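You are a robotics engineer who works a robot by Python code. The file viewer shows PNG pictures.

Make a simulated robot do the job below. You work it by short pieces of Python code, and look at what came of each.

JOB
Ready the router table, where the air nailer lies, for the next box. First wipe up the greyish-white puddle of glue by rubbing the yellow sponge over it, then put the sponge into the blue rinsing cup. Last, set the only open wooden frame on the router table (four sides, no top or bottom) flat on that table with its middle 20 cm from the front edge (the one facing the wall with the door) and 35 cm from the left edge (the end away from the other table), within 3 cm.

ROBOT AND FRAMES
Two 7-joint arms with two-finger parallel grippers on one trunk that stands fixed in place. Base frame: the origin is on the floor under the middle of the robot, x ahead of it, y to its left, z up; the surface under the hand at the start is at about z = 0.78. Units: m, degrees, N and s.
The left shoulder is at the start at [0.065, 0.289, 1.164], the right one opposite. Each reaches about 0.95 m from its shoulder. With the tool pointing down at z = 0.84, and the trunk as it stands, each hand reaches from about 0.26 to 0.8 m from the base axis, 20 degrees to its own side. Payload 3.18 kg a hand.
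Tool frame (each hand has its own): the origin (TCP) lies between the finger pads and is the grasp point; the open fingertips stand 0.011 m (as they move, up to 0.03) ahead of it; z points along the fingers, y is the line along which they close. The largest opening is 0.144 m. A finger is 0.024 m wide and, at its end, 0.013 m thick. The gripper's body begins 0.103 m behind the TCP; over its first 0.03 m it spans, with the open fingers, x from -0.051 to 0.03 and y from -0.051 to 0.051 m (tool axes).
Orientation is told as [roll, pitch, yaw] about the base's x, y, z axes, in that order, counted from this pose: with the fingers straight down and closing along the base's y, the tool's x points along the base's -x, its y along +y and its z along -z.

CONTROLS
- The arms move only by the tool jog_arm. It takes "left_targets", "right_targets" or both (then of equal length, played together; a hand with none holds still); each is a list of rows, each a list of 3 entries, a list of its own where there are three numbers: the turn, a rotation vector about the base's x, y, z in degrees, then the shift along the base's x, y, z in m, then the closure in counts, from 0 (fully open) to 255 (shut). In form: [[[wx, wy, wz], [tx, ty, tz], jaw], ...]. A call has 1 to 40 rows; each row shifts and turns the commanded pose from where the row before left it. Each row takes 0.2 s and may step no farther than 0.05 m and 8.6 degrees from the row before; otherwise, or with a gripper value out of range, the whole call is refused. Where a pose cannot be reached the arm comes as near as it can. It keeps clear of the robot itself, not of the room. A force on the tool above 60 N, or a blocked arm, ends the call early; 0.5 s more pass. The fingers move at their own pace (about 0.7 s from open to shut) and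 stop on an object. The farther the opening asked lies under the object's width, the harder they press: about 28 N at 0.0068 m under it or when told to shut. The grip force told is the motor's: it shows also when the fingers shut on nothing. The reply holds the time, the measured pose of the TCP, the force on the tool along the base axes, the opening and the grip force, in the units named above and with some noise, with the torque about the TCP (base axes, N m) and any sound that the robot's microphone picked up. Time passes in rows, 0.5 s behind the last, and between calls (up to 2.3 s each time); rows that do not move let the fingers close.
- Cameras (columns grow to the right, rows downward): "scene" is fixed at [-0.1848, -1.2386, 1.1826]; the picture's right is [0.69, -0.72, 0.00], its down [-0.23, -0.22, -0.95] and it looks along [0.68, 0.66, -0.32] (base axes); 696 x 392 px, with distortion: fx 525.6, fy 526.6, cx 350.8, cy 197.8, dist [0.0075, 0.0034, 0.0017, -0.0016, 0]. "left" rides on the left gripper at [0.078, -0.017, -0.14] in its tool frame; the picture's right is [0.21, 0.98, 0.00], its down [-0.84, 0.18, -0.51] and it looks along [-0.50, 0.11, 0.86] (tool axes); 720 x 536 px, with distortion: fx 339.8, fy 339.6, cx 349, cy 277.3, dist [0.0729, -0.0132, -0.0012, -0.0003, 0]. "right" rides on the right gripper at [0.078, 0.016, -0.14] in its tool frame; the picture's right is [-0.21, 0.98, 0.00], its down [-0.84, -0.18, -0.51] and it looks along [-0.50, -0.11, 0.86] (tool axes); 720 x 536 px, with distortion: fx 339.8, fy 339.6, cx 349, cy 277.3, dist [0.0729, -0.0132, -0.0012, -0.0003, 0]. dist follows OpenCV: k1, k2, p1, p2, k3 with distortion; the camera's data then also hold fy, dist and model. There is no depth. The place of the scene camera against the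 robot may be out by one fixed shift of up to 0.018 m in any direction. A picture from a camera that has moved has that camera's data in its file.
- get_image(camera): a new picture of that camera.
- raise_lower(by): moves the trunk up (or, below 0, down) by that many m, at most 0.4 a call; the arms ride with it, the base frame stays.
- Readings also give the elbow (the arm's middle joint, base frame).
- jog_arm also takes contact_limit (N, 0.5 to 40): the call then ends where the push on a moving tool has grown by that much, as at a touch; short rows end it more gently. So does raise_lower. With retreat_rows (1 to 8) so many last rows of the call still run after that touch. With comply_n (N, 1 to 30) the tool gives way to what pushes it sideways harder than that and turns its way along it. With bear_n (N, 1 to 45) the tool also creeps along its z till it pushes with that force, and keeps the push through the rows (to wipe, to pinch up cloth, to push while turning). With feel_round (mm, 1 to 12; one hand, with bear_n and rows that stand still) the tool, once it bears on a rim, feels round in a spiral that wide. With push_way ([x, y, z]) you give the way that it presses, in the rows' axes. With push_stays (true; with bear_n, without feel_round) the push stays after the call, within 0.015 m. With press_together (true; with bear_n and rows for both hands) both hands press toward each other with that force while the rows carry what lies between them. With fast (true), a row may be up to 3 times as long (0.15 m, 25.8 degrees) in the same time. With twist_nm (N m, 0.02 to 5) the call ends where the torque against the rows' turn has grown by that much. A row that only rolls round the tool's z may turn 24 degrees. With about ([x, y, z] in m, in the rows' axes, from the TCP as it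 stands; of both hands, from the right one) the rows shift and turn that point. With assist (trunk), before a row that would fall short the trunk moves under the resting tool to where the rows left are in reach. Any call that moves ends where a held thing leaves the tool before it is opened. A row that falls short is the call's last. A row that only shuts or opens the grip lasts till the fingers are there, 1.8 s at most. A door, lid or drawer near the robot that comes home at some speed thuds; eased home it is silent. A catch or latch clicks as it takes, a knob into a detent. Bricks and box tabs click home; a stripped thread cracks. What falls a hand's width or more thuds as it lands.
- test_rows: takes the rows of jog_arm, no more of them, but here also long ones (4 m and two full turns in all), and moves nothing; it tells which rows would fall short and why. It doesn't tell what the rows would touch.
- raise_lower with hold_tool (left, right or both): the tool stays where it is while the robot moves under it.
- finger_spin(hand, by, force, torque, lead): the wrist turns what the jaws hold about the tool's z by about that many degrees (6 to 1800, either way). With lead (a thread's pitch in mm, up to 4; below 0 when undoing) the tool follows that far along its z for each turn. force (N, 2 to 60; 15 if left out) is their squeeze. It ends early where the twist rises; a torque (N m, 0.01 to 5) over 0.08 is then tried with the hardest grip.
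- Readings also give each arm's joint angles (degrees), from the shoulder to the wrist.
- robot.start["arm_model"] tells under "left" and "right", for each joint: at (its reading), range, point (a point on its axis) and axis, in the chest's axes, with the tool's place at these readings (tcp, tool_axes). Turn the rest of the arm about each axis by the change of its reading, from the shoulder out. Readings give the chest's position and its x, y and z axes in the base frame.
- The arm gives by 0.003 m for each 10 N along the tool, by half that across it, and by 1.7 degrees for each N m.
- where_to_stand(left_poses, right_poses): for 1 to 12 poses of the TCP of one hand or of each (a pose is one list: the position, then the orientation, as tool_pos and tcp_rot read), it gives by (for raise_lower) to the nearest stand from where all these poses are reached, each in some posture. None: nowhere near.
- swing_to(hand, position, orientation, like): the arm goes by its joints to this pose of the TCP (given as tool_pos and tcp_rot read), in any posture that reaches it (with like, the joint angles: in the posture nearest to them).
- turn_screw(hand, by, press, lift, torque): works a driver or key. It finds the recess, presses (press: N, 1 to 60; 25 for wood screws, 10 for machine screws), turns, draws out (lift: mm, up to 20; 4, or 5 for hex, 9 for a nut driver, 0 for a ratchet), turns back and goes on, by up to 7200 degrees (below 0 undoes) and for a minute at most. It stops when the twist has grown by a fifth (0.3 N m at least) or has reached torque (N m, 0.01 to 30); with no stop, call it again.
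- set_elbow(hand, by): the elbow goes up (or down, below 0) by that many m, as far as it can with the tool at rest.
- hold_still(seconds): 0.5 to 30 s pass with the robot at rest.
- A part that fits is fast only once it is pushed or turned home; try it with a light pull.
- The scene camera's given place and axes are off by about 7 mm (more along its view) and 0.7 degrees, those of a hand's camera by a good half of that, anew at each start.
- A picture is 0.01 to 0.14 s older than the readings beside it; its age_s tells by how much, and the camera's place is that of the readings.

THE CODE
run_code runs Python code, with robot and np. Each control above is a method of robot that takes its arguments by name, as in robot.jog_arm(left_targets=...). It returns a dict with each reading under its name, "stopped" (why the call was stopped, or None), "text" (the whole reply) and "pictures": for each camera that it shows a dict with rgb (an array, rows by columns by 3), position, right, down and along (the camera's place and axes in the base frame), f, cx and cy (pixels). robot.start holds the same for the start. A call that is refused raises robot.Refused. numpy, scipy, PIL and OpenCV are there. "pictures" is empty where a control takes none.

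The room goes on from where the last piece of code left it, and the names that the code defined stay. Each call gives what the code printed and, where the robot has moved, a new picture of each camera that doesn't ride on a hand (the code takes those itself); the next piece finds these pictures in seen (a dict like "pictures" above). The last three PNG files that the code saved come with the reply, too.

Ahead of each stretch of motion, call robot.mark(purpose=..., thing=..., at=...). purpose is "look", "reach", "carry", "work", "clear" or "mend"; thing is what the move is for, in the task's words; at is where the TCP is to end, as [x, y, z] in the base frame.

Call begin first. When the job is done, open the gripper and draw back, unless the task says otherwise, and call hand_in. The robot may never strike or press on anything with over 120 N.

Request:
begin()

```text
The code runs in /workdir/runs/start0.
time_s: 0.0
left_tool_pos: [0.4161, -0.0529, 1.1878]
left_tcp_rot: [-0.1, 0.1, 0.2]
left_ft_force: [0.7, 0.8, 0.2]
left_wrist_torque: [0.0, 0.03, -0.01]
left_gripper_width: 0.144
left_grip_force: 0.1
left_joint angles: [128.3, 2.6, -85.1, 84.4, -98.4, 122.1, -136.0]
left_elbow: [0.3674, 0.2758, 1.3716]
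right_tool_pos: [0.3934, -0.5694, 1.0855]
right_tcp_rot: [0.0, -0.1, 0.0]
right_ft_force: [0.4, 0.4, 0.6]
right_wrist_torque: [0.02, -0.01, 0.01]
right_gripper_width: 0.1435
right_grip_force: 0.0
right_joint angles: [77.0, 87.4, -43.5, 107.5, -155.4, 163.9, 127.8]
right_elbow: [0.1085, -0.6502, 1.1733]
trunk travel left (down, up): [-0.246, 0.124]
chest position: [0.045, -0.0003, 1.1664]
chest axes: [[0.9973, 0.0004, -0.0733], [-0.0004, 1.0, 0.0], [0.0733, 0.0, 0.9973]]
at 0 s; pictures: scene
```

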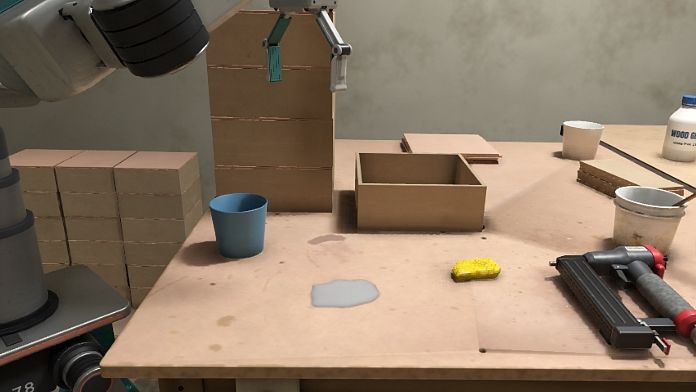

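```python
from PIL import Image
import cv2, json
def save(p,name,s=1):
    im=Image.fromarray(np.asarray(p['rgb']).astype(np.uint8))
    if s!=1: im=im.resize((im.width*s,im.height*s),Image.LANCZOS)
    im.save(name)
P0={}
for c in ['scene','left','right']:
    r=robot.get_image(camera=c)
    P0[c]=r['pictures'][c]
    save(P0[c],c+'0.png',2)
    print({k:v for k,v in P0[c].items() if k!='rgb'})
print(robot.start.keys())
print(robot.start['arm_model'])
print(robot.start['text'])
```

```text
{'position': array([-0.1848, -1.2386,  1.1826]), 'right': array([ 0.6945, -0.7195,  0.    ]), 'down': array([-0.2313, -0.2233, -0.9469]), 'along': array([ 0.6813,  0.6576, -0.3215]), 'f': 525.6, 'cx': 350.8, 'cy': 197.8, 'fy': 526.6, 'dist': array([ 0.0075,  0.0034,  0.0017, -0.0016,  0.    ]), 'model': 'radial', 'age_s': 0.017}
{'position': array([ 0.3374, -0.0696,  1.3268]), 'right': array([-0.2125,  0.9771, -0.0016]), 'down': array([0.8425, 0.184 , 0.5063]), 'along': array([ 0.4951,  0.1063, -0.8623]), 'f': 339.8, 'cx': 349.0, 'cy': 277.3, 'fy': 339.6, 'dist': array([ 0.0729, -0.0132, -0.0012, -0.0003,  0.    ]), 'model': 'radial', 'age_s': 0.023}
{'position': array([ 0.3137, -0.553 ,  1.2246]), 'right': array([0.2069, 0.9783, 0.0017]), 'down': array([ 0.8426, -0.1791,  0.508 ]), 'along': array([ 0.4973, -0.1036, -0.8614]), 'f': 339.8, 'cx': 349.0, 'cy': 277.3, 'fy': 339.6, 'dist': array([ 0.0729, -0.0132, -0.0012, -0.0003,  0.    ]), 'model': 'radial', 'age_s': 0.043}
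dict_keys(['stopped', 'text', 'time_s', 'left_tool_pos', 'left_tcp_rot', 'left_ft_force', 'left_wrist_torque', 'left_gripper_width', 'left_grip_force', 'left_joint angles', 'left_elbow', 'right_tool_pos', 'right_tcp_rot', 'right_ft_force', 'right_wrist_torque', 'right_gripper_width', 'right_grip_force', 'right_joint angles', 'right_elbow', 'trunk travel left (down, up)', 'chest position', 'chest axes', 'pictures', 'arm_model'])
{'left': {'at': [128.28, 2.61, -85.12, 84.4, -98.43, 122.11, -136.04], 'range': [[-66.0, 170.0], [-23.0, 147.0], [-147.0, 147.0], [2.0, 144.0], [-164.0, 164.0], [-164.0, 164.0], [-172.0, 172.0]], 'point': [[0.02, 0.2156, 0.0], [0.02, 0.2886, 0.0], [0.1057, 0.2935, 0.0676], [0.3049, 0.274, 0.2282], [0.3358, 0.1724, 0.2638], [0.3494, -0.0529, 0.2992], [0.3534, -0.053, 0.2443]], 'axis': [[0.0, -1.0, 0.0], [-0.6194, 0.0, 0.785], [-0.7842, -0.0455, -0.6188], [0.6202, -0.0849, -0.7798], [-0.0596, 0.9862, -0.1548], [0.5614, 0.6261, 0.5412], [-0.0724, 0.0016, 0.9974]], 'slides': [False, False, False, False, False, False, False], 'tcp': [0.3676, -0.0533, 0.0488], 'tool_axes': [[-0.9974, -0.0031, -0.0724], [-0.003, 1.0, -0.0019], [0.0724, -0.0016, -0.9974]]}, 'right': {'at': [77.02, 87.36, -43.54, 107.49, -155.41, 163.86, 127.82], 'range': [[-66.0, 170.0], [-23.0, 147.0], [-147.0, 147.0], [2.0, 144.0], [-164.0, 164.0], [-164.0, 164.0], [-172.0, 172.0]], 'point': [[0.02, -0.2156, 0.0], [0.02, -0.2886, 0.0], [0.0249, -0.3977, -0.0011], [0.0624, -0.6512, 0.0135], [0.1556, -0.6452, 0.0753], [0.3341, -0.5697, 0.1962], [0.3382, -0.5696, 0.1414]], 'axis': [[0.0, -1.0, 0.0], [-0.2246, 0.0, -0.9744], [0.0449, -0.9989, -0.0104], [-0.5508, -0.0334, 0.834], [0.7814, 0.3305, 0.5293], [0.7189, 0.5314, -0.4481], [0.0737, 0.0006, -0.9973]], 'slides': [False, False, False,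 False, False, False, False], 'tcp': [0.3526, -0.5695, -0.0541], 'tool_axes': [[-0.9973, -0.0002, -0.0737], [-0.0002, 1.0, 0.0006], [0.0737, 0.0006, -0.9973]]}}
time_s: 0.0
left_tool_pos: [0.4161, -0.0529, 1.1878]
left_tcp_rot: [-0.1, 0.1, 0.2]
left_ft_force: [0.7, 0.8, 0.2]
left_wrist_torque: [0.0, 0.03, -0.01]
left_gripper_width: 0.144
left_grip_force: 0.1
left_joint angles: [128.3, 2.6, -85.1, 84.4, -98.4, 122.1, -136.0]
left_elbow: [0.3674, 0.2758, 1.3716]
right_tool_pos: [0.3934, -0.5694, 1.0855]
right_tcp_rot: [0.0, -0.1, 0.0]
right_ft_force: [0.4, 0.4, 0.6]
right_wrist_torque: [0.02, -0.01, 0.01]
right_gripper_width: 0.1435
right_grip_force: 0.0
right_joint angles: [77.0, 87.4, -43.5, 107.5, -155.4, 163.9, 127.8]
right_elbow: [0.1085, -0.6502, 1.1733]
trunk travel left (down, up): [-0.246, 0.124]
chest position: [0.045, -0.0003, 1.1664]
chest axes: [[0.9973, 0.0004, -0.0733], [-0.0004, 1.0, 0.0], [0.0733, 0.0, 0.9973]]
at 0 s; pictures: scene0.png, left0.png, right0.png
```

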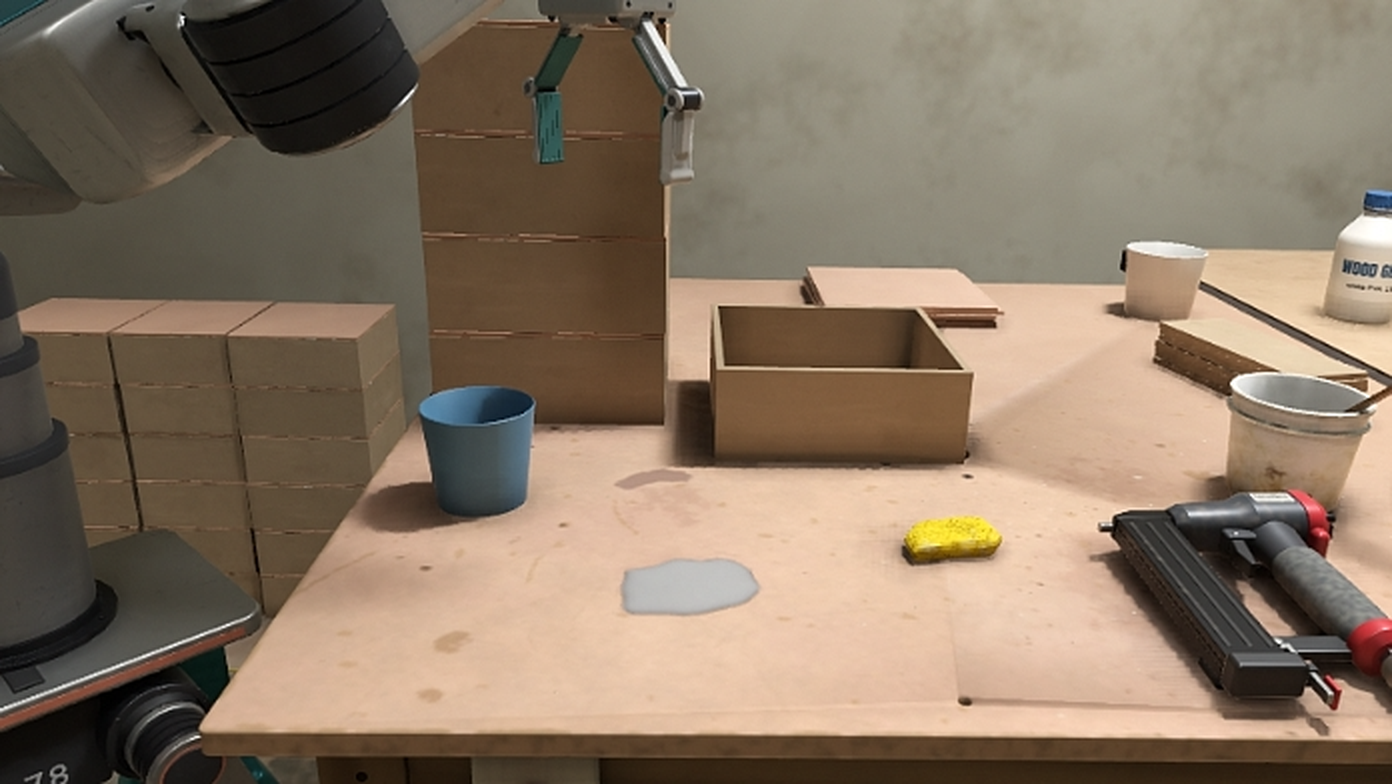

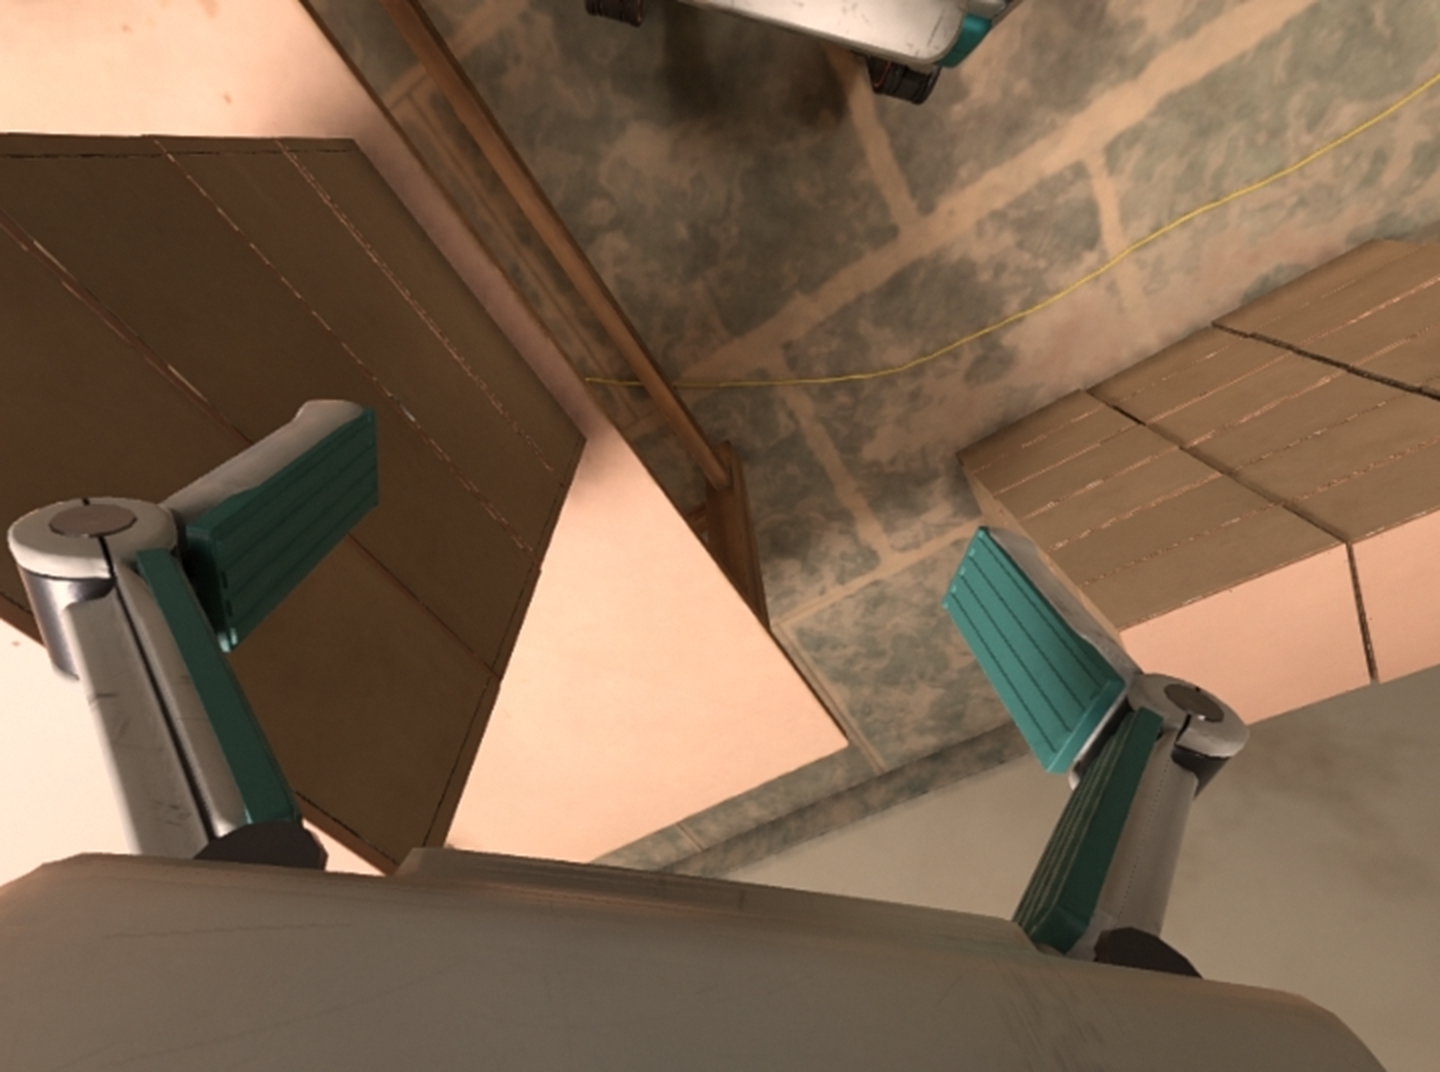

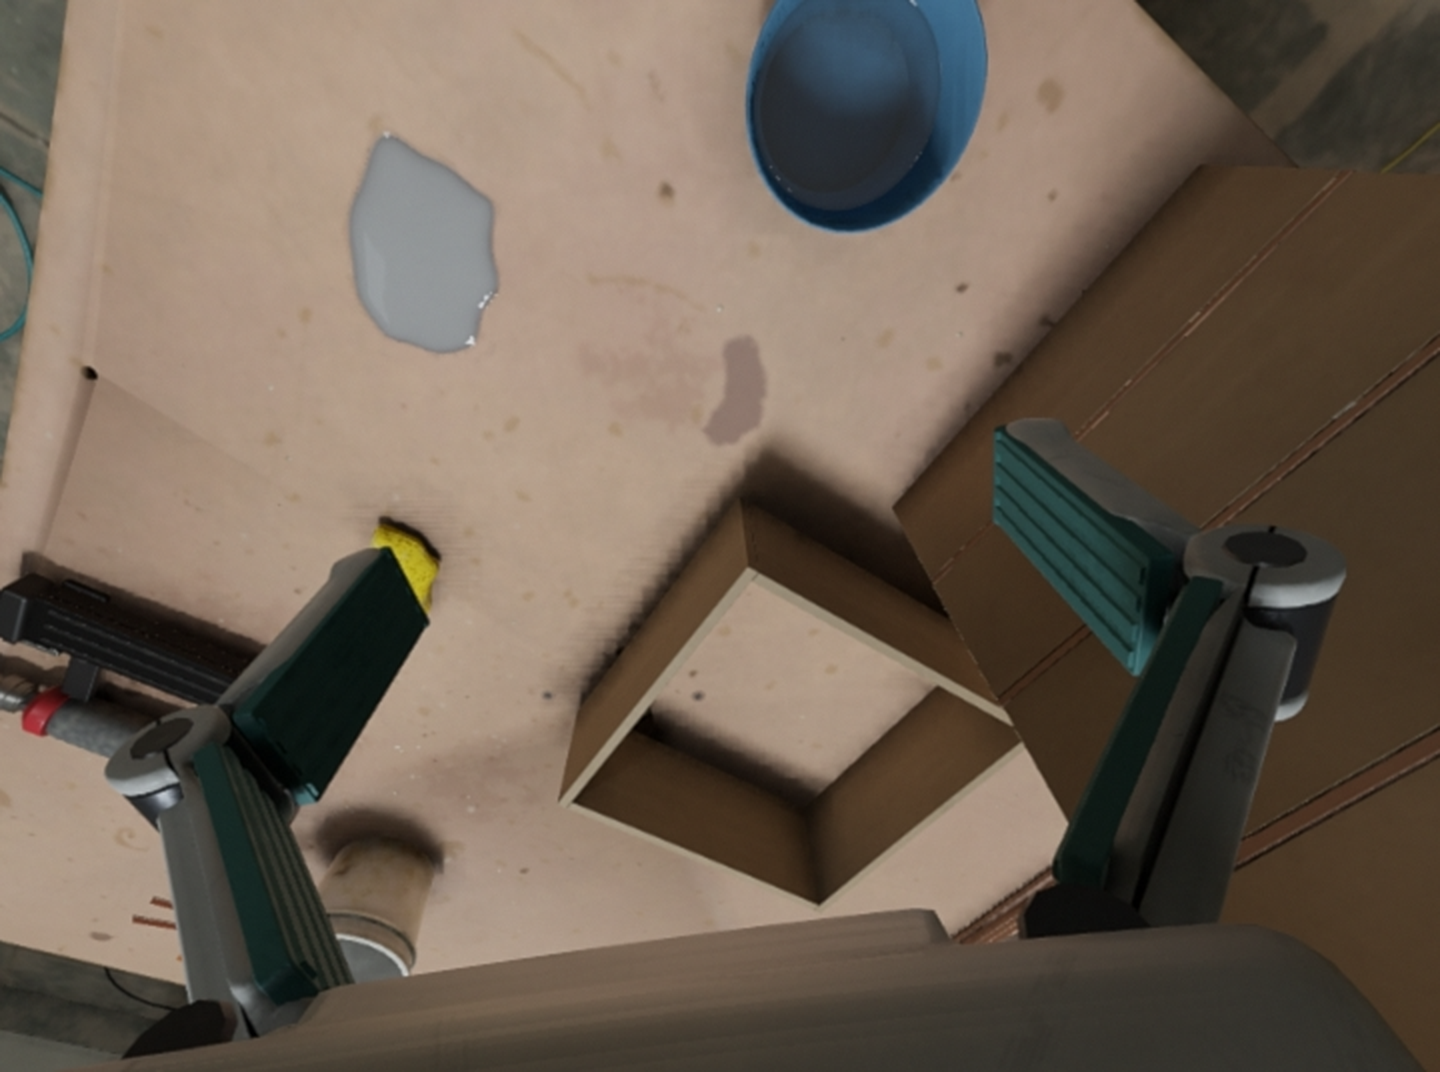

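```python
def ray(p,u,v):
    K=np.array([[p['f'],0,p['cx']],[0,p.get('fy',p['f']),p['cy']],[0,0,1]])
    n=cv2.undistortPoints(np.array([[[u,v]]],float),K,np.array(p['dist'],float))[0,0]
    d=n[0]*np.array(p['right'])+n[1]*np.array(p['down'])+np.array(p['along'])
    return np.array(p['position'],float),d/np.linalg.norm(d)
def onz(p,u,v,z=0.78):
    o,d=ray(p,u,v); return o+d*(z-o[2])/d[2]
def proj(p,X):
    X=np.atleast_2d(X)-np.array(p['position'])
    c=np.stack([X@np.array(p['right']),X@np.array(p['down']),X@np.array(p['along'])],1)
    K=np.array([[p['f'],0,p['cx']],[0,p.get('fy',p['f']),p['cy']],[0,0,1]])
    return cv2.projectPoints(c,np.zeros(3),np.zeros(3),K,np.array(p['dist'],float))[0][:,0]
def tri(obs):
    A=np.zeros((3,3));b=np.zeros(3);R=[]
    for p,u,v in obs:
        o,d=ray(p,u,v);M=np.eye(3)-np.outer(d,d);A+=M;b+=M@o;R.append((o,M))
    X=np.linalg.solve(A,b)
    return X,[float(np.linalg.norm(M@(X-o))) for o,M in R]
def crop(p,name,x0,y0,x1,y1,s=6,step=10):
    from PIL import ImageDraw
    im=Image.fromarray(np.asarray(p['rgb']).astype(np.uint8)).crop((x0,y0,x1,y1)).resize(((x1-x0)*s,(y1-y0)*s),Image.BICUBIC)
    d=ImageDraw.Draw(im)
    for x in range((x0+step-1)//step*step,x1,step):
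        X=(x-x0+.5)*s; d.line([X,0,X,8],fill=(255,0,0)); d.text((X+2,8),str(x),fill=(255,0,0))
    for y in range((y0+step-1)//step*step,y1,step):
        Y=(y-y0+.5)*s; d.line([0,Y,8,Y],fill=(255,0,0)); d.text((10,Y-5),str(y),fill=(255,0,0))
    im.save(name)
np.set_printoptions(precision=4,suppress=True)
S,L,R_=P0['scene'],P0['left'],P0['right']
h=lambda u,v:((u+.5)/2-.5,(v+.5)/2-.5)
for n,a,b in [('hole',(964,701),(90,373)),('spot',(563,525),(666,192)),('spot2',(967,476),(547,695)),('frameTL',(717,369),(752,569)),('frameTR',(972,373),(560,802)),('frameBR',(921,308),(819,908)),('framebotL',(715,461),(742,499)),('stack',(664,424),(893,510))]:
    X,e=tri([(S,*h(*a)),(R_,*h(*b))]); print(n,X,e,onz(S,*h(*a)),onz(R_,*h(*b)))
print('scene edges')
for a in [(202,732),(700,735),(1390,741),(300,585),(415,420),(675,278),(1120,286),(1200,283),(1390,380)]:
    print(a,onz(S,*h(*a)))
print('right')
for a in [(68,0),(47,170),(0,490),(1138,0),(1295,163),(0,940),(180,985)]:
    print(a,onz(R_,*h(*a)))
print('left')
for a in [(300,0),(600,410),(847,743),(590,862),(355,140),(585,438)]:
    print(a,onz(L,*h(*a)))
crop(S,'a.png',430,240,520,300,12)
crop(S,'b.png',340,140,500,245,8)
crop(S,'c.png',195,180,285,270,10)
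```

```text
hole [ 0.3599 -0.9549  0.7741] [0.0030305168908635934, 0.0030305168908635466] [ 0.348  -0.9585  0.78  ] [ 0.3615 -0.9526  0.78  ]
spot [ 0.3309 -0.5741  0.7817] [0.0012484648645728308, 0.0012484648645728683] [ 0.332  -0.5706  0.78  ] [ 0.332  -0.5749  0.78  ]
spot2 [ 0.6825 -0.764   0.7763] [0.000311527347701383, 0.00031152734770152683] [ 0.6741 -0.7684  0.78  ] [ 0.6799 -0.7625  0.78  ]
frameTL [ 0.5319 -0.5659  0.8764] [0.0009661569627614717, 0.000966156962761305] [ 0.7597 -0.3536  0.78  ] [ 0.5911 -0.5688  0.78  ]
frameTR [ 0.71   -0.7439  0.8708] [0.0007865619404516333, 0.0007865619404517949] [ 0.9735 -0.5989  0.78  ] [ 0.8104 -0.7921  0.78  ]
frameBR [ 0.8853 -0.5693  0.8721] [0.004313338188820088, 0.004313338188819809] [ 1.2207 -0.3636  0.78  ] [ 1.0254 -0.5712  0.78  ]
framebotL [ 0.5307 -0.566   0.7803] [6.639373065355297e-05, 6.639373065351244e-05] [ 0.5313 -0.5655  0.78  ] [ 0.5308 -0.5659  0.78  ]
stack [ 0.56   -0.4616  0.7853] [0.0003584740618860925, 0.00035847406188615685] [ 0.5703 -0.4513  0.78  ] [ 0.5626 -0.4603  0.78  ]
scene edges
(202, 732) [-0.0035 -0.638   0.78  ]
(700, 735) [ 0.2051 -0.8606  0.78  ]
(1390, 741) [ 0.4927 -1.1648  0.78  ]
(300, 585) [ 0.1233 -0.5066  0.78  ]
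(415, 420) [ 0.3868 -0.242   0.78  ]
(675, 278) [1.1044 0.0727 0.78  ]
(1120, 286) [ 1.5942 -0.5235  0.78  ]
(1200, 283) [ 1.7148 -0.6137  0.78  ]
(1390, 380) [ 1.3122 -0.9881  0.78  ]
right
(68, 0) [ 0.1997 -0.842   0.78  ]
(47, 170) [ 0.2603 -0.9017  0.78  ]
(0, 490) [ 0.4218 -1.0607  0.78  ]
(1138, 0) [ 0.3047 -0.3286  0.78  ]
(1295, 163) [ 0.3961 -0.2382  0.78  ]
(0, 940) [ 0.8735 -1.4079  0.78  ]
(180, 985) [ 0.9961 -1.2874  0.78  ]
left
(300, 0) [ 0.321  -0.3217  0.78  ]
(600, 410) [ 0.533  -0.1111  0.78  ]
(847, 743) [0.8515 0.209  0.78  ]
(590, 862) [ 1.114  -0.0399  0.78  ]
(355, 140) [ 0.3863 -0.2945  0.78  ]
(585, 438) [ 0.5598 -0.1201  0.78  ]
at 0 s; pictures: a.png, b.png, c.png
```

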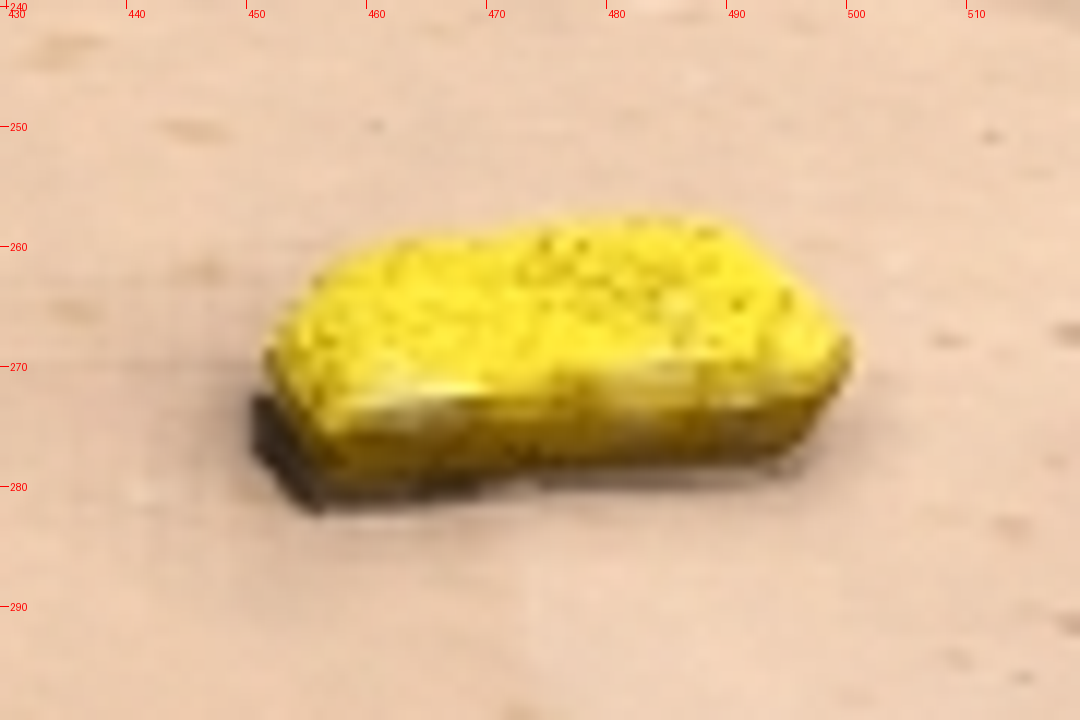

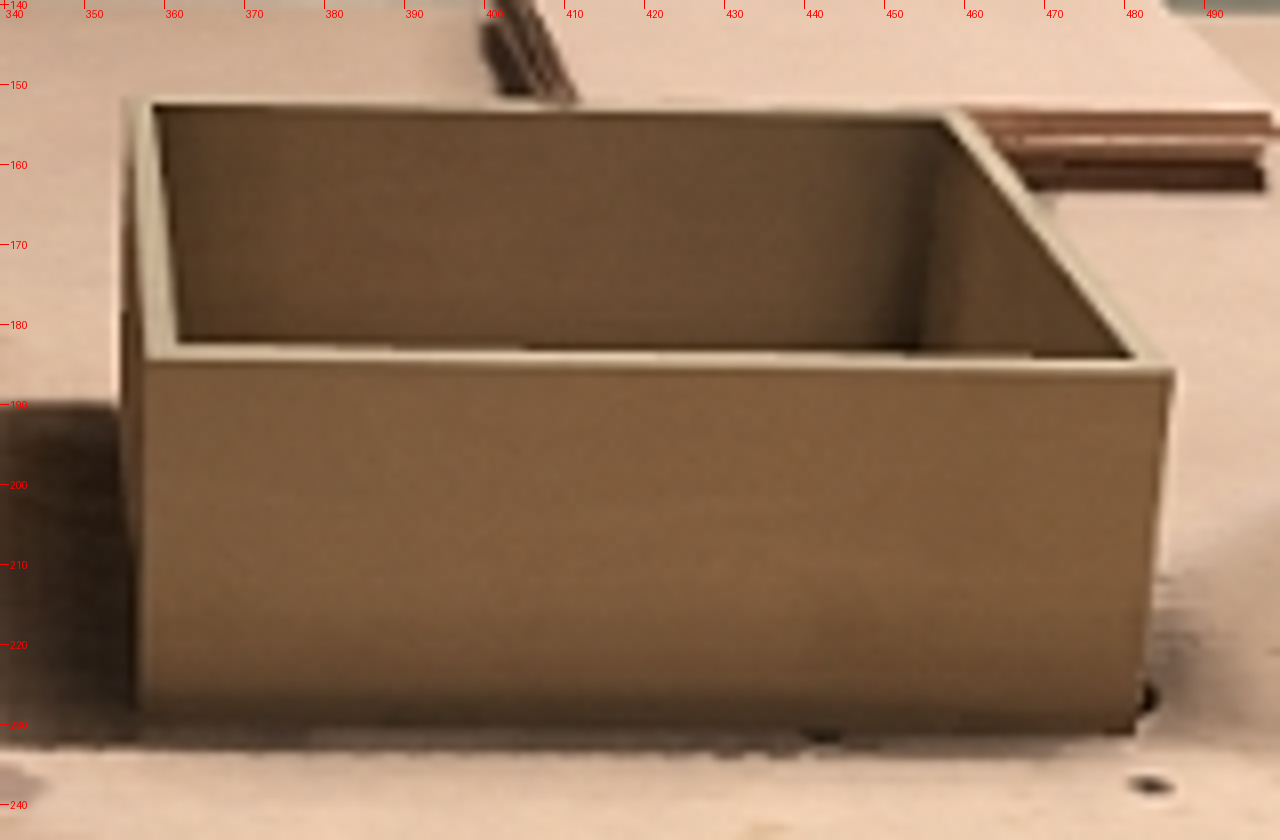

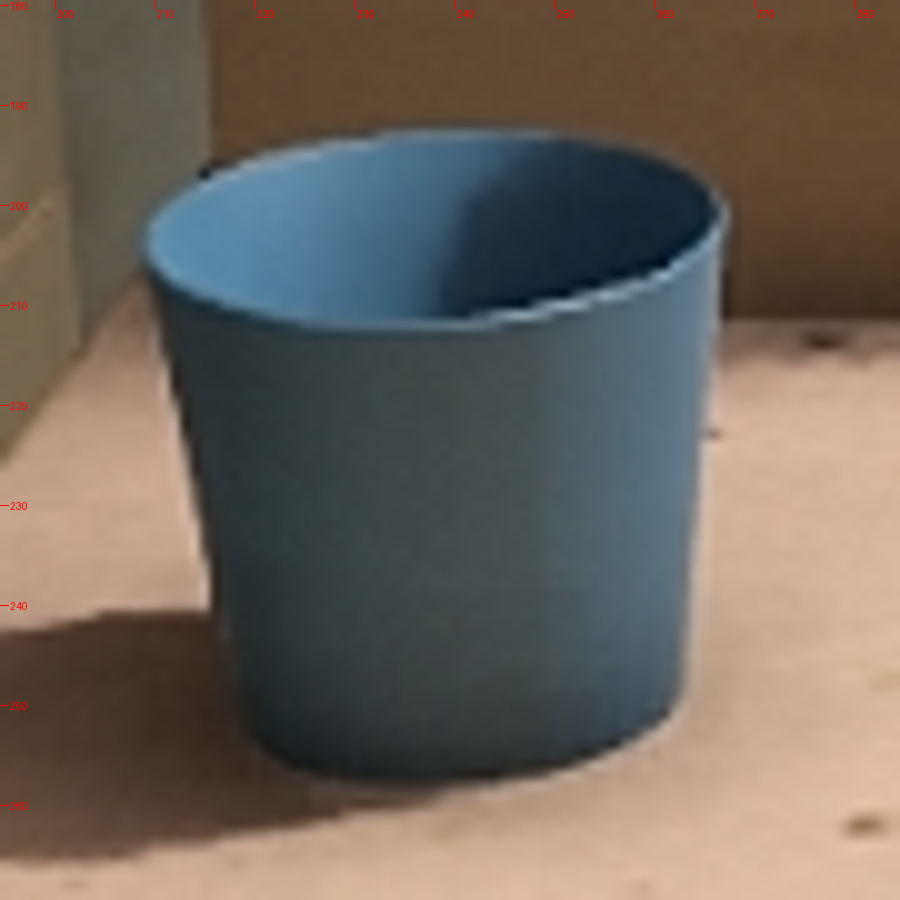

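```python
C0=np.array([-0.0025,-0.6385]); U=np.array([1,-1])/2**.5; V=np.array([1,1])/2**.5
def uv(X): X=np.asarray(X)[...,:2]-C0; return np.stack([X@U,X@V],-1)
def xy(u,v): return C0+u*U+v*V
def ortho(p,name,z=0.78,u0=-0.05,u1=0.95,v0=-0.05,v1=0.8,res=0.001,grid=0.1):
    us=np.arange(u0,u1,res);vs=np.arange(v1,v0,-res)
    uu,vv=np.meshgrid(us,vs)
    X=np.concatenate([C0+uu[...,None]*U+vv[...,None]*V,np.full(uu.shape+(1,),z)],-1).reshape(-1,3)
    D=X-np.array(p['position']); dz=D@p['along']; x=D@p['right']/dz; y=D@p['down']/dz
    k1,k2,p1,p2,_=p['dist']; r2=x*x+y*y; s=1+k1*r2+k2*r2*r2
    px=(x*s+2*p1*x*y+p2*(r2+2*x*x))*p['f']+p['cx']; py=(y*s+p1*(r2+2*y*y)+2*p2*x*y)*p['fy']+p['cy']
    bad=(dz<=0)|(r2>2.5); px[bad]=-9
    im=cv2.remap(np.ascontiguousarray(p['rgb']).astype(np.uint8),px.reshape(uu.shape).astype(np.float32),py.reshape(uu.shape).astype(np.float32),cv2.INTER_CUBIC)
    raw=im.copy()
    if grid:
        for g in np.arange(np.ceil(u0/grid),u1/grid)*grid:
            c=int(round((g-u0)/res)); im[::4,min(c,im.shape[1]-1)]=(0,0,255); cv2.putText(im,'%.2f'%g,(c+2,12),0,0.4,(0,0,255))
        for g in np.arange(np.ceil(v0/grid),v1/grid)*grid:
            c=int(round((v1-g)/res)); im[min(c,im.shape[0]-1),::4]=(0,0,255); cv2.putText(im,'%.2f'%g,(2,c-2),0,0.4,(0,0,255))
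    if name: Image.fromarray(im).save(name)
    return raw
ortho(S,'a.png');ortho(R_,'b.png')
from scipy.optimize import least_squares
rimS=[(209.2,203.5),(215,197.3),(225,193.8),(240,192.3),(255,193.7),(263,196.7),(266.3,201),(261,207),(250,211),(235,212.7),(222,211.5),(213,208.5)]
rimR=[h(*a) for a in [(746,105),(752,150),(775,197),(810,224),(850,233),(900,219),(945,180),(975,125),(988,60),(980,5),(775,3),(753,50)]]
def f(q):
    return [np.linalg.norm(onz(S,*a,q[2])[:2]-q[:2])-q[3] for a in rimS]+[np.linalg.norm(onz(R_,*a,q[2])[:2]-q[:2])-q[3] for a in rimR]
s=least_squares(f,[0.3,-0.5,0.88,0.05]);print('cup rim',s.x,np.abs(s.fun).max(),uv(s.x))
for a in [(219,252),(237,258),(262,250)]: print(onz(S,*a))
for z in (0.78,0.79,0.80,0.805):
    print(z,[uv(onz(S,*a,z)) for a in [(456,281),(496,277.5),(451.5,269),(500.5,269),(457,274),(498,271),(459,260.5),(490,258)]])
crop(R_,'c.png',170,240,240,330,10)
```

```text
cup rim [ 0.3115 -0.4809  0.8751  0.0512] 0.005269116536747671 [0.1106 0.3335]
[ 0.2804 -0.4552  0.78  ]
[ 0.2884 -0.5003  0.78  ]
[ 0.34   -0.5047  0.78  ]
0.78 [array([0.4801, 0.2097]), array([0.5486, 0.2208]), array([0.4814, 0.253 ]), array([0.565 , 0.2517]), array([0.4869, 0.2344]), array([0.5586, 0.2443]), array([0.5013, 0.2859]), array([0.5588, 0.2952])]
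0.79 [array([0.4755, 0.1908]), array([0.5423, 0.2016]), array([0.4768, 0.2329]), array([0.5583, 0.2317]), array([0.4821, 0.2148]), array([0.5521, 0.2244]), array([0.4962, 0.2651]), array([0.5522, 0.2742])]
0.8 [array([0.4709, 0.1718]), array([0.536 , 0.1824]), array([0.4722, 0.2129]), array([0.5516, 0.2117]), array([0.4774, 0.1952]), array([0.5455, 0.2046]), array([0.491 , 0.2442]), array([0.5457, 0.2531])]
0.805 [array([0.4686, 0.1623]), array([0.5329, 0.1728]), array([0.4699, 0.2029]), array([0.5482, 0.2017]), array([0.475 , 0.1854]), array([0.5422, 0.1947]), array([0.4885, 0.2338]), array([0.5424, 0.2425])]
at 0 s; pictures: a.png, b.png, c.png
```

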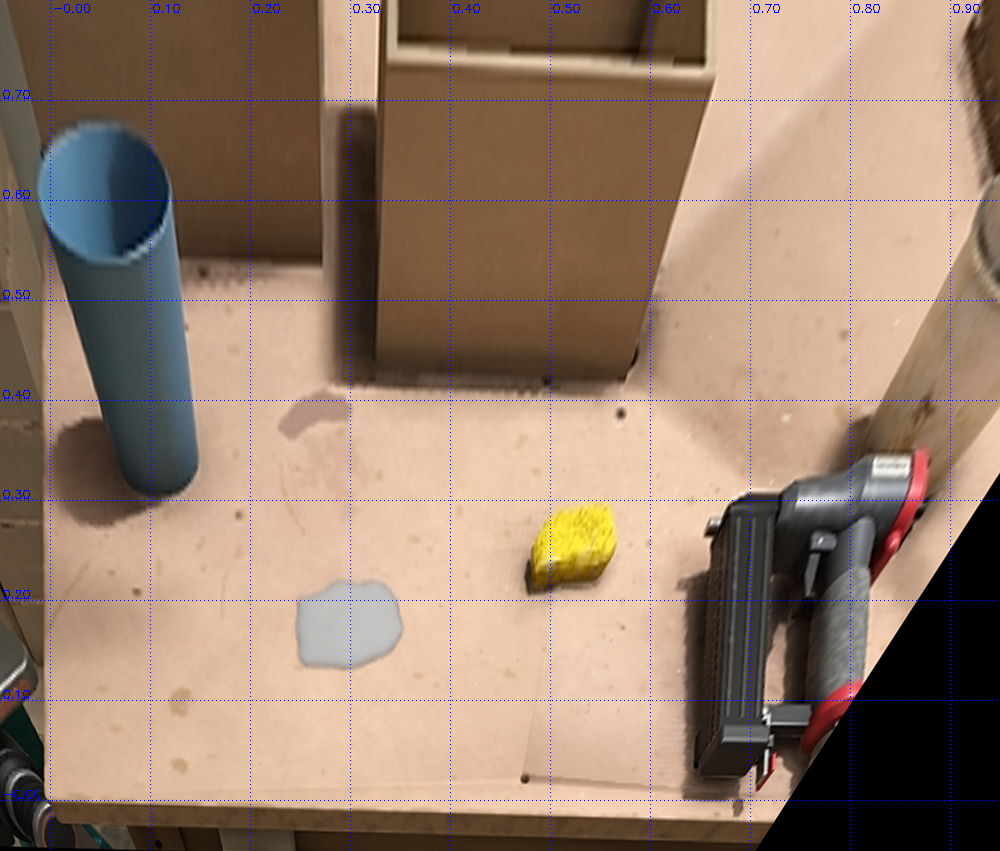

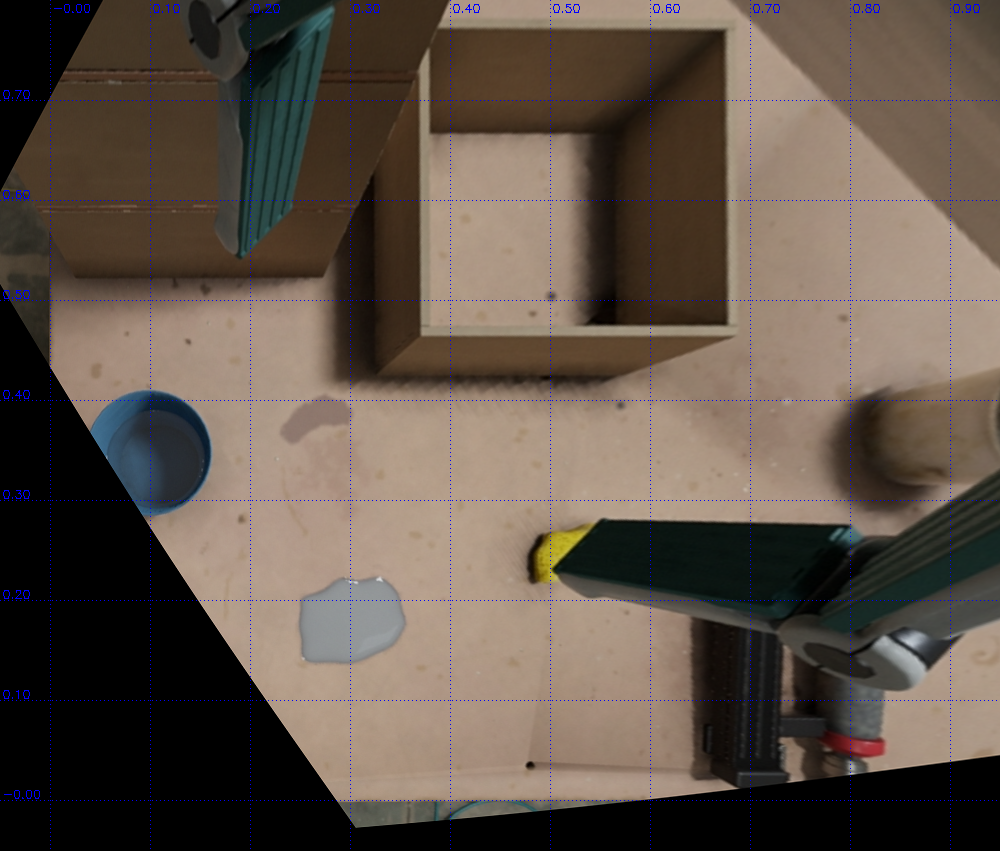

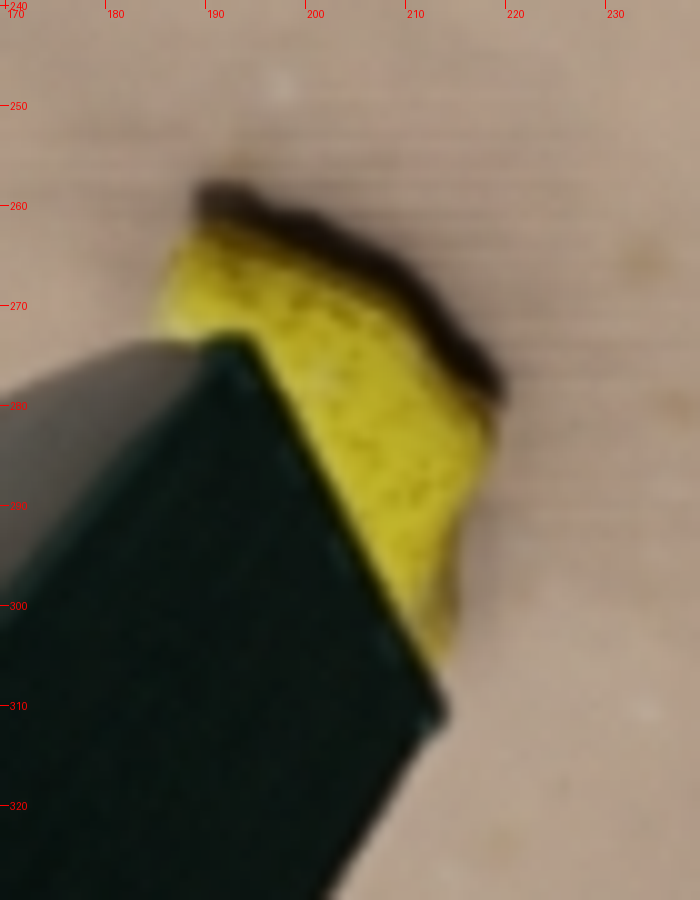

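```python
from scipy.spatial.transform import Rotation as Rot
p0=np.array(robot.start['right_tool_pos'])
poses={'sponge':[*xy(0.52,0.238),0.80,0,0,-37],'pud1':[*xy(0.22,0.14),0.80,0,0,-37],'pud2':[*xy(0.38,0.14),0.80,0,0,-37],'cup':[0.3115,-0.481,0.86,0,0,-37],'cuphi':[0.3115,-0.481,0.93,0,0,-37],'fr':[*xy(0.452,0.43),0.84,0,0,-45],'frhi':[*xy(0.452,0.43),0.92,0,0,-45],'goal':[*xy(0.35,0.079),0.84,0,0,-45]}
for k,q in poses.items():
    q=[float(a) for a in q]
    r=robot.test_rows(right_targets=[[[0,0,q[5]],list(map(float,np.array(q[:3])-p0)),0]])
    print(k,np.array(q),r['text'])
print(robot.where_to_stand(right_poses=[[float(a) for a in q] for q in poses.values()])['text'])
```

```text
sponge [  0.5335  -0.8379   0.8      0.       0.     -37.    ] right hand would fall short: row 1 (row 1: the arm is stretched; short by 0.037 m and 3.0 degrees; the last pose is in reach with the trunk moved by -0.1 m; with assist the robot looks for a place from which the rows are in reach)
pud1 [  0.2521  -0.6951   0.8      0.       0.     -37.    ] every row is in reach
pud2 [  0.3652  -0.8082   0.8      0.       0.     -37.    ] every row is in reach
cup [  0.3115  -0.481    0.86     0.       0.     -37.    ] right hand would fall short: row 1 (row 1: joint 3, 5, 7 at its end (1 is at the shoulder); short by 0.063 m and 9.0 degrees; another posture of the arm reaches the last pose; with assist the robot looks for a place from which the rows are in reach)
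cuphi [  0.3115  -0.481    0.93     0.       0.     -37.    ] right hand would fall short: row 1 (row 1: joint 1, 5, 6, 7 at its end (1 is at the shoulder); short by 0.033 m and 6.0 degrees; another posture of the arm reaches the last pose; with assist the robot looks for a place from which the rows are in reach)
fr [  0.6212  -0.6541   0.84     0.       0.     -45.    ] every row is in reach
frhi [  0.6212  -0.6541   0.92     0.       0.     -45.    ] every row is in reach
goal [  0.3008  -0.8301   0.84     0.       0.     -45.    ] every row is in reach
by: -0.2
at 0 s; pictures: scene
```

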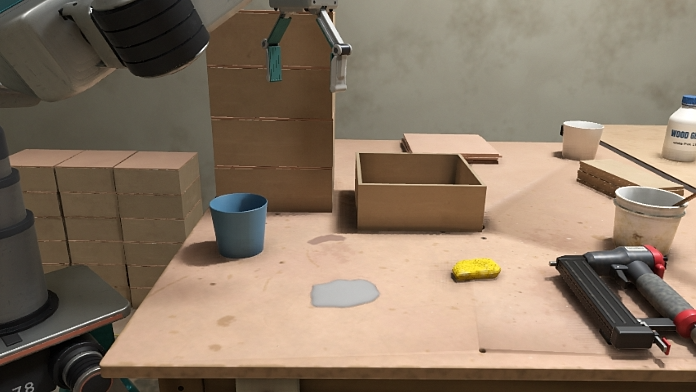

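```python
AM=robot.start['arm_model']
CH=np.array(robot.start['chest position']);CA=np.array(robot.start['chest axes']).T
def fk(q,hand='right',ch=CH,ca=CA,pts=False):
    m=AM[hand];Rm=np.eye(3);t=np.zeros(3);P=[]
    for i in range(7):
        a=np.array(m['axis'][i]);a/=np.linalg.norm(a);p=np.array(m['point'][i])
        P.append(ch+ca@(Rm@p+t))
        Ri=Rot.from_rotvec(a*np.radians(q[i]-m['at'][i])).as_matrix()
        t=t+Rm@(p-Ri@p);Rm=Rm@Ri
    pos=ch+ca@(Rm@np.array(m['tcp'])+t);O=ca@Rm@np.array(m['tool_axes']).T
    return (pos,O,np.array(P)) if pts else (pos,O)
R0=np.diag([-1.,1,-1])
def ori(rpy): return Rot.from_euler('xyz',rpy,degrees=True).as_matrix()@R0
rng=np.array(AM['right']['range'])
def ik(pos,rpy,q0,dz=0,w=1e-4):
    T=ori(rpy)
    def f(q):
        p,O=fk(q,ch=CH+[0,0,dz])
        return np.r_[p-pos,0.2*Rot.from_matrix(O@T.T).as_rotvec(),w*np.radians(q-q0)]
    s=least_squares(f,np.clip(q0,rng[:,0]+.01,rng[:,1]-.01),bounds=(rng[:,0],rng[:,1]),max_nfev=60)
    return s.x,np.linalg.norm(s.fun[:6])
q0=np.array(AM['right']['at'])
print(fk(q0,pts=True))
print(fk(np.array(AM['left']['at']),'left',pts=True))
np.set_printoptions(precision=3,suppress=True,linewidth=160)
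for dz in (0,-0.06,-0.1,-0.15,-0.2):
    print('dz',dz)
    for k,q in poses.items():
        s,e=ik(np.array(q[:3]),q[3:],q0,dz)
        print('  ',k,s.round(0),round(e,4),fk(s,ch=CH+[0,0,dz],pts=True)[2][3])
```

```text
(array([ 0.3929, -0.5697,  1.0866]), array([[-1.    , -0.0006,  0.0004],
       [-0.0006,  1.    ,  0.0006],
       [-0.0004,  0.0006, -1.    ]]), array([[ 0.065 , -0.2159,  1.1649],
       [ 0.0651, -0.2889,  1.1649],
       [ 0.0699, -0.398 ,  1.1635],
       [ 0.1085, -0.6515,  1.1753],
       [ 0.206 , -0.6454,  1.2301],
       [ 0.3928, -0.5699,  1.3376],
       [ 0.3929, -0.5698,  1.2826]]))
(array([ 0.4152, -0.0535,  1.1881]), array([[-1.    , -0.0035, -0.0009],
       [-0.0035,  1.    , -0.0016],
       [ 0.0009, -0.0017, -1.    ]]), array([[ 0.0649,  0.2153,  1.1649],
       [ 0.0648,  0.2883,  1.1649],
       [ 0.1553,  0.2932,  1.2261],
       [ 0.3657,  0.2738,  1.3716],
       [ 0.3992,  0.1722,  1.4049],
       [ 0.4154, -0.0531,  1.4392],
       [ 0.4154, -0.0532,  1.3841]]))
dz 0
   sponge [  75.   53.  -50.   10. -146.   95.  144.] 0.0176 [ 0.299 -0.563  1.106]
   pud1 [ 126.  123. -123.  108. -143.  110.  172.] 0.0 [-0.074 -0.61   1.059]
   pud2 [  52.   92.  -69.   70. -105.   83.  170.] 0.0 [ 0.086 -0.654  1.161]
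   cup [ -20.   55.   37.  132. -164.  149.  172.] 0.0356 [ 0.007 -0.598  0.979]
   cuphi [ -16.   64.   41.  134. -164.  162.  172.] 0.0233 [ 0.038 -0.625  1.025]
   fr [  66.   49.  -39.   46. -164.  120.  171.] 0.0 [ 0.301 -0.55   1.068]
   frhi [  76.   52.  -47.   48. -164.  129.  167.] 0.0 [ 0.302 -0.561  1.111]
   goal [  81.  101.  -93.   75. -110.   90.  171.] 0.0 [ 0.026 -0.652  1.172]
dz -0.06
   sponge [  84.   54.  -65.   10. -139.  102.  141.] 0.0131 [ 0.301 -0.566  1.077]
   pud1 [ 116.  120. -110.  111. -138.  114.  171.] 0.0 [-0.076 -0.619  1.037]
   pud2 [  64.   94.  -72.   72. -112.   94.  166.] 0.0 [ 0.071 -0.654  1.112]
   cup [ -17.   63.   40.  134. -164.  160.  172.] 0.0253 [ 0.033 -0.622  0.957]
   cuphi [ -17.   70.   48.  134. -159.  164.  172.] 0.0249 [ 0.048 -0.639  1.004]
   fr [  74.   52.  -46.   48. -163.  126.  169.] 0.0 [ 0.301 -0.56   1.041]
   frhi [  86.   53.  -56.   46. -164.  135.  163.] 0.0 [ 0.307 -0.562  1.089]
   goal [  88.  103.  -88.   76. -120.  104.  165.] 0.0 [ 0.016 -0.651  1.112]
dz -0.1
   sponge [  89.   54.  -59.   10. -151.  107.  138.] 0.0119 [ 0.302 -0.567  1.058]
   pud1 [ 114.  119. -102.  111. -138.  121.  168.] 0.0 [-0.075 -0.622  1.009]
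   pud2 [  71.   95.  -72.   73. -119.  103.  163.] 0.0 [ 0.066 -0.654  1.075]
   cup [ -16.   67.   43.  135. -164.  164.  172.] 0.0197 [ 0.044 -0.631  0.94 ]
   cuphi [ 158.  104. -123.  131. -152.  164.  172.] 0.0302 [ 0.053 -0.649  1.002]
   fr [  80.   52.  -50.   48. -164.  131.  166.] 0.0 [ 0.304 -0.562  1.023]
   frhi [  94.   52.  -62.   43. -164.  139.  160.] 0.0 [ 0.312 -0.558  1.077]
   goal [  88.  103.  -82.   76. -127.  113.  161.] 0.0 [ 0.016 -0.651  1.074]
dz -0.15
   sponge [  95.   54.  -59.   10. -159.  114.  135.] 0.0124 [ 0.302 -0.566  1.033]
   pud1 [ 101.  117.  -88.  111. -133.  123.  168.] 0.0 [-0.074 -0.626  0.999]
   pud2 [  74.   95.  -66.   73. -127.  115.  157.] 0.0 [ 0.066 -0.654  1.028]
   cup [ 161.  107. -128.  133. -155.  164.  172.] 0.0278 [ 0.051 -0.644  0.932]
   cuphi [ 134.   96.  -96.  127. -144.  164.  172.] 0.0331 [ 0.06  -0.654  1.006]
   fr [  88.   52.  -57.   46. -164.  136.  163.] 0.0 [ 0.308 -0.561  1.006]
   frhi [ 103.   49.  -70.   37. -164.  142.  155.] 0.0 [ 0.32  -0.546  1.064]
   goal [  88.  102.  -73.   74. -136.  126.  153.] 0.0 [ 0.022 -0.651  1.029]
dz -0.2
   sponge [ 102.   54.  -64.   10. -161.  119.  132.] 0.0151 [ 0.3   -0.565  1.009]
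   pud1 [ 109.  115.  -84.  110. -146.  143.  155.] 0.0 [-0.058 -0.631  0.935]
   pud2 [  75.   94.  -58.   71. -139.  129.  148.] 0.0 [ 0.074 -0.654  0.98 ]
   cup [ 149.   99. -112.  129. -147.  164.  172.] 0.0325 [ 0.057 -0.653  0.934]
   cuphi [  48.   96.   -7.  121. -137.  164.  172.] 0.0315 [ 0.063 -0.651  1.013]
   fr [  97.   51.  -65.   41. -164.  140.  158.] 0.0 [ 0.315 -0.554  0.991]
   frhi [ 112.   44.  -79.   26. -164.  145.  147.] 0.0 [ 0.334 -0.518  1.056]
   goal [  86.  100.  -62.   72. -149.  140.  143.] 0.0 [ 0.035 -0.652  0.984]
at 0 s; pictures: none, as the robot has not moved
```

```python
def row(a,b,jaw):
    w=Rot.from_matrix(ori(b[3:])@ori(a[3:]).T).as_rotvec(degrees=True)
    return [[float(x) for x in w],[float(x) for x in np.array(b[:3])-np.array(a[:3])],int(jaw)]
st=np.r_[p0,robot.start['right_tcp_rot']]
for lean in (-10,-13,-16):
    W=[st,[*xy(0.50,0.236),0.90,0,lean,-37],[*xy(0.513,0.238),0.815,0,lean,-37],[*xy(0.48,0.236),0.86,0,lean,-35],[*xy(0.36,0.1),0.815,0,lean,-25],[*xy(0.3,0.27),0.815,0,lean,-25],[*xy(0.23,0.24),0.815,0,lean,-25],[*xy(0.3,0.09),0.815,0,lean,-25],[*xy(0.25,0.2),0.95,0,lean/2,-10],[0.3115,-0.481,0.95,0,0,10],[0.3115,-0.481,0.86,0,0,10],[0.3115,-0.481,0.95,0,0,10],[*xy(0.452,0.43),0.94,0,0,-45],[*xy(0.452,0.43),0.85,0,0,-45],[*xy(0.35,0.079),0.85,0,0,-45]]
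    r=robot.test_rows(right_targets=[row(a,b,100) for a,b in zip(W[:-1],W[1:])]);print(lean,r['text'])
    q=q0
    for w in W[1:]:
        q,e=ik(np.array(w[:3]),w[3:],q);print('   ',q.round(0),round(e,4))
```

```text
-10 right hand would fall short: row 10, 11, 13 (row 10: joint 2, 7 at its end (1 is at the shoulder); short by 0.068 m and 1.0 degrees; another posture of the arm reaches the last pose; with assist the robot looks for a place from which the rows are in reach)
    [  59.   69.  -32.   51. -152.  110.  155.] 0.0
    [  56.   63.  -33.   39. -148.   97.  156.] 0.0
    [  47.   73.  -31.   58. -141.  102.  161.] 0.0
    [ 44. 105. -73.  82. -87.  58. 163.] 0.0
    [ 156.  116. -147.  106. -150.  107.  172.] 0.0041
    [ 143.  125. -134.  119. -154.  113.  171.] 0.0
    [ 138.  125. -121.   95. -147.  107.  146.] 0.0
    [ 129.  113. -107.  112. -146.  132.  141.] 0.0
    [ 128.  103. -112.  137. -133.  128.  160.] 0.0
    [ 125.  104. -127.  137. -136.  110.  169.] 0.0
    [ 128.  103. -112.  137. -133.  128.  160.] 0.0
    [  85.   55.  -64.   48. -150.  124.  172.] 0.0
    [  68.   50.  -43.   46. -160.  119.  172.] 0.0
    [ 16. 108. -51.  75. -78.  70. 172.] 0.0
-13 right hand would fall short: row 12, 13, 14 (row 12: joint 3, 7 at its end (1 is at the shoulder); short by 0.244 m and 37.0 degrees; another posture of the arm reaches the last pose; with assist the robot looks for a place from which the rows are in reach)
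    [  53.   72.  -29.   56. -148.  105.  160.] 0.0
    [  50.   66.  -31.   46. -144.   93.  161.] 0.0
    [  41.   75.  -29.   63. -137.   96.  167.] 0.0
    [ 39. 107. -72.  85. -82.  51. 165.] 0.0
    [-29. 136. -35. 108. -27.  10. 172.] 0.0
    [-22. 137. -45. 121. -25.  -1. 172.] 0.0
    [  0. 122. -64.  97. -31.  23. 145.] 0.0
    [  7. 139. -51. 112. -50.  44. 152.] 0.0
    [  3. 147. -30. 137. -63.  42. 171.] 0.0
    [-18. 147. -31. 135. -55.  19. 172.] 0.01
    [  3. 147. -30. 137. -63.  42. 171.] 0.0
    [-56. 147.  -8.  47. -32.  81. 172.] 0.001
    [-66. 147.  -8.  46. -22.  72. 172.] 0.0027
    [-24. 123. -47.  75. -27.  53. 153.] 0.0
-16 right hand would fall short: row 12 (row 12: joint 7 at its end (1 is at the shoulder); short by 0.242 m and 37.0 degrees; another posture of the arm reaches the last pose; with assist the robot looks for a place from which the rows are in reach)
    [  45.   73.  -23.   61. -147.  102.  163.] 0.0
    [  42.   67.  -23.   52. -145.   91.  164.] 0.0
    [  31.   75.  -17.   67. -139.   94.  169.] 0.0
    [ 31. 110. -70.  87. -75.  42. 166.] 0.0
    [-28. 136. -36. 111. -24.   5. 172.] 0.0
    [-21. 137. -46. 123. -24.  -6. 172.] 0.0
    [  4. 122. -67.  99. -29.  19. 144.] 0.0
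    [  7. 140. -52. 113. -46.  40. 149.] 0.0
    [  3. 147. -30. 137. -63.  42. 171.] 0.0
    [-18. 147. -31. 135. -55.  19. 172.] 0.01
    [  3. 147. -30. 137. -63.  42. 171.] 0.0
    [-56. 147.  -8.  47. -32.  81. 172.] 0.001
    [-66. 147.  -8.  46. -22.  72. 172.] 0.0027
    [-22. 122. -46.  75. -31.  53. 155.] 0.0
at 0 s; pictures: scene
```

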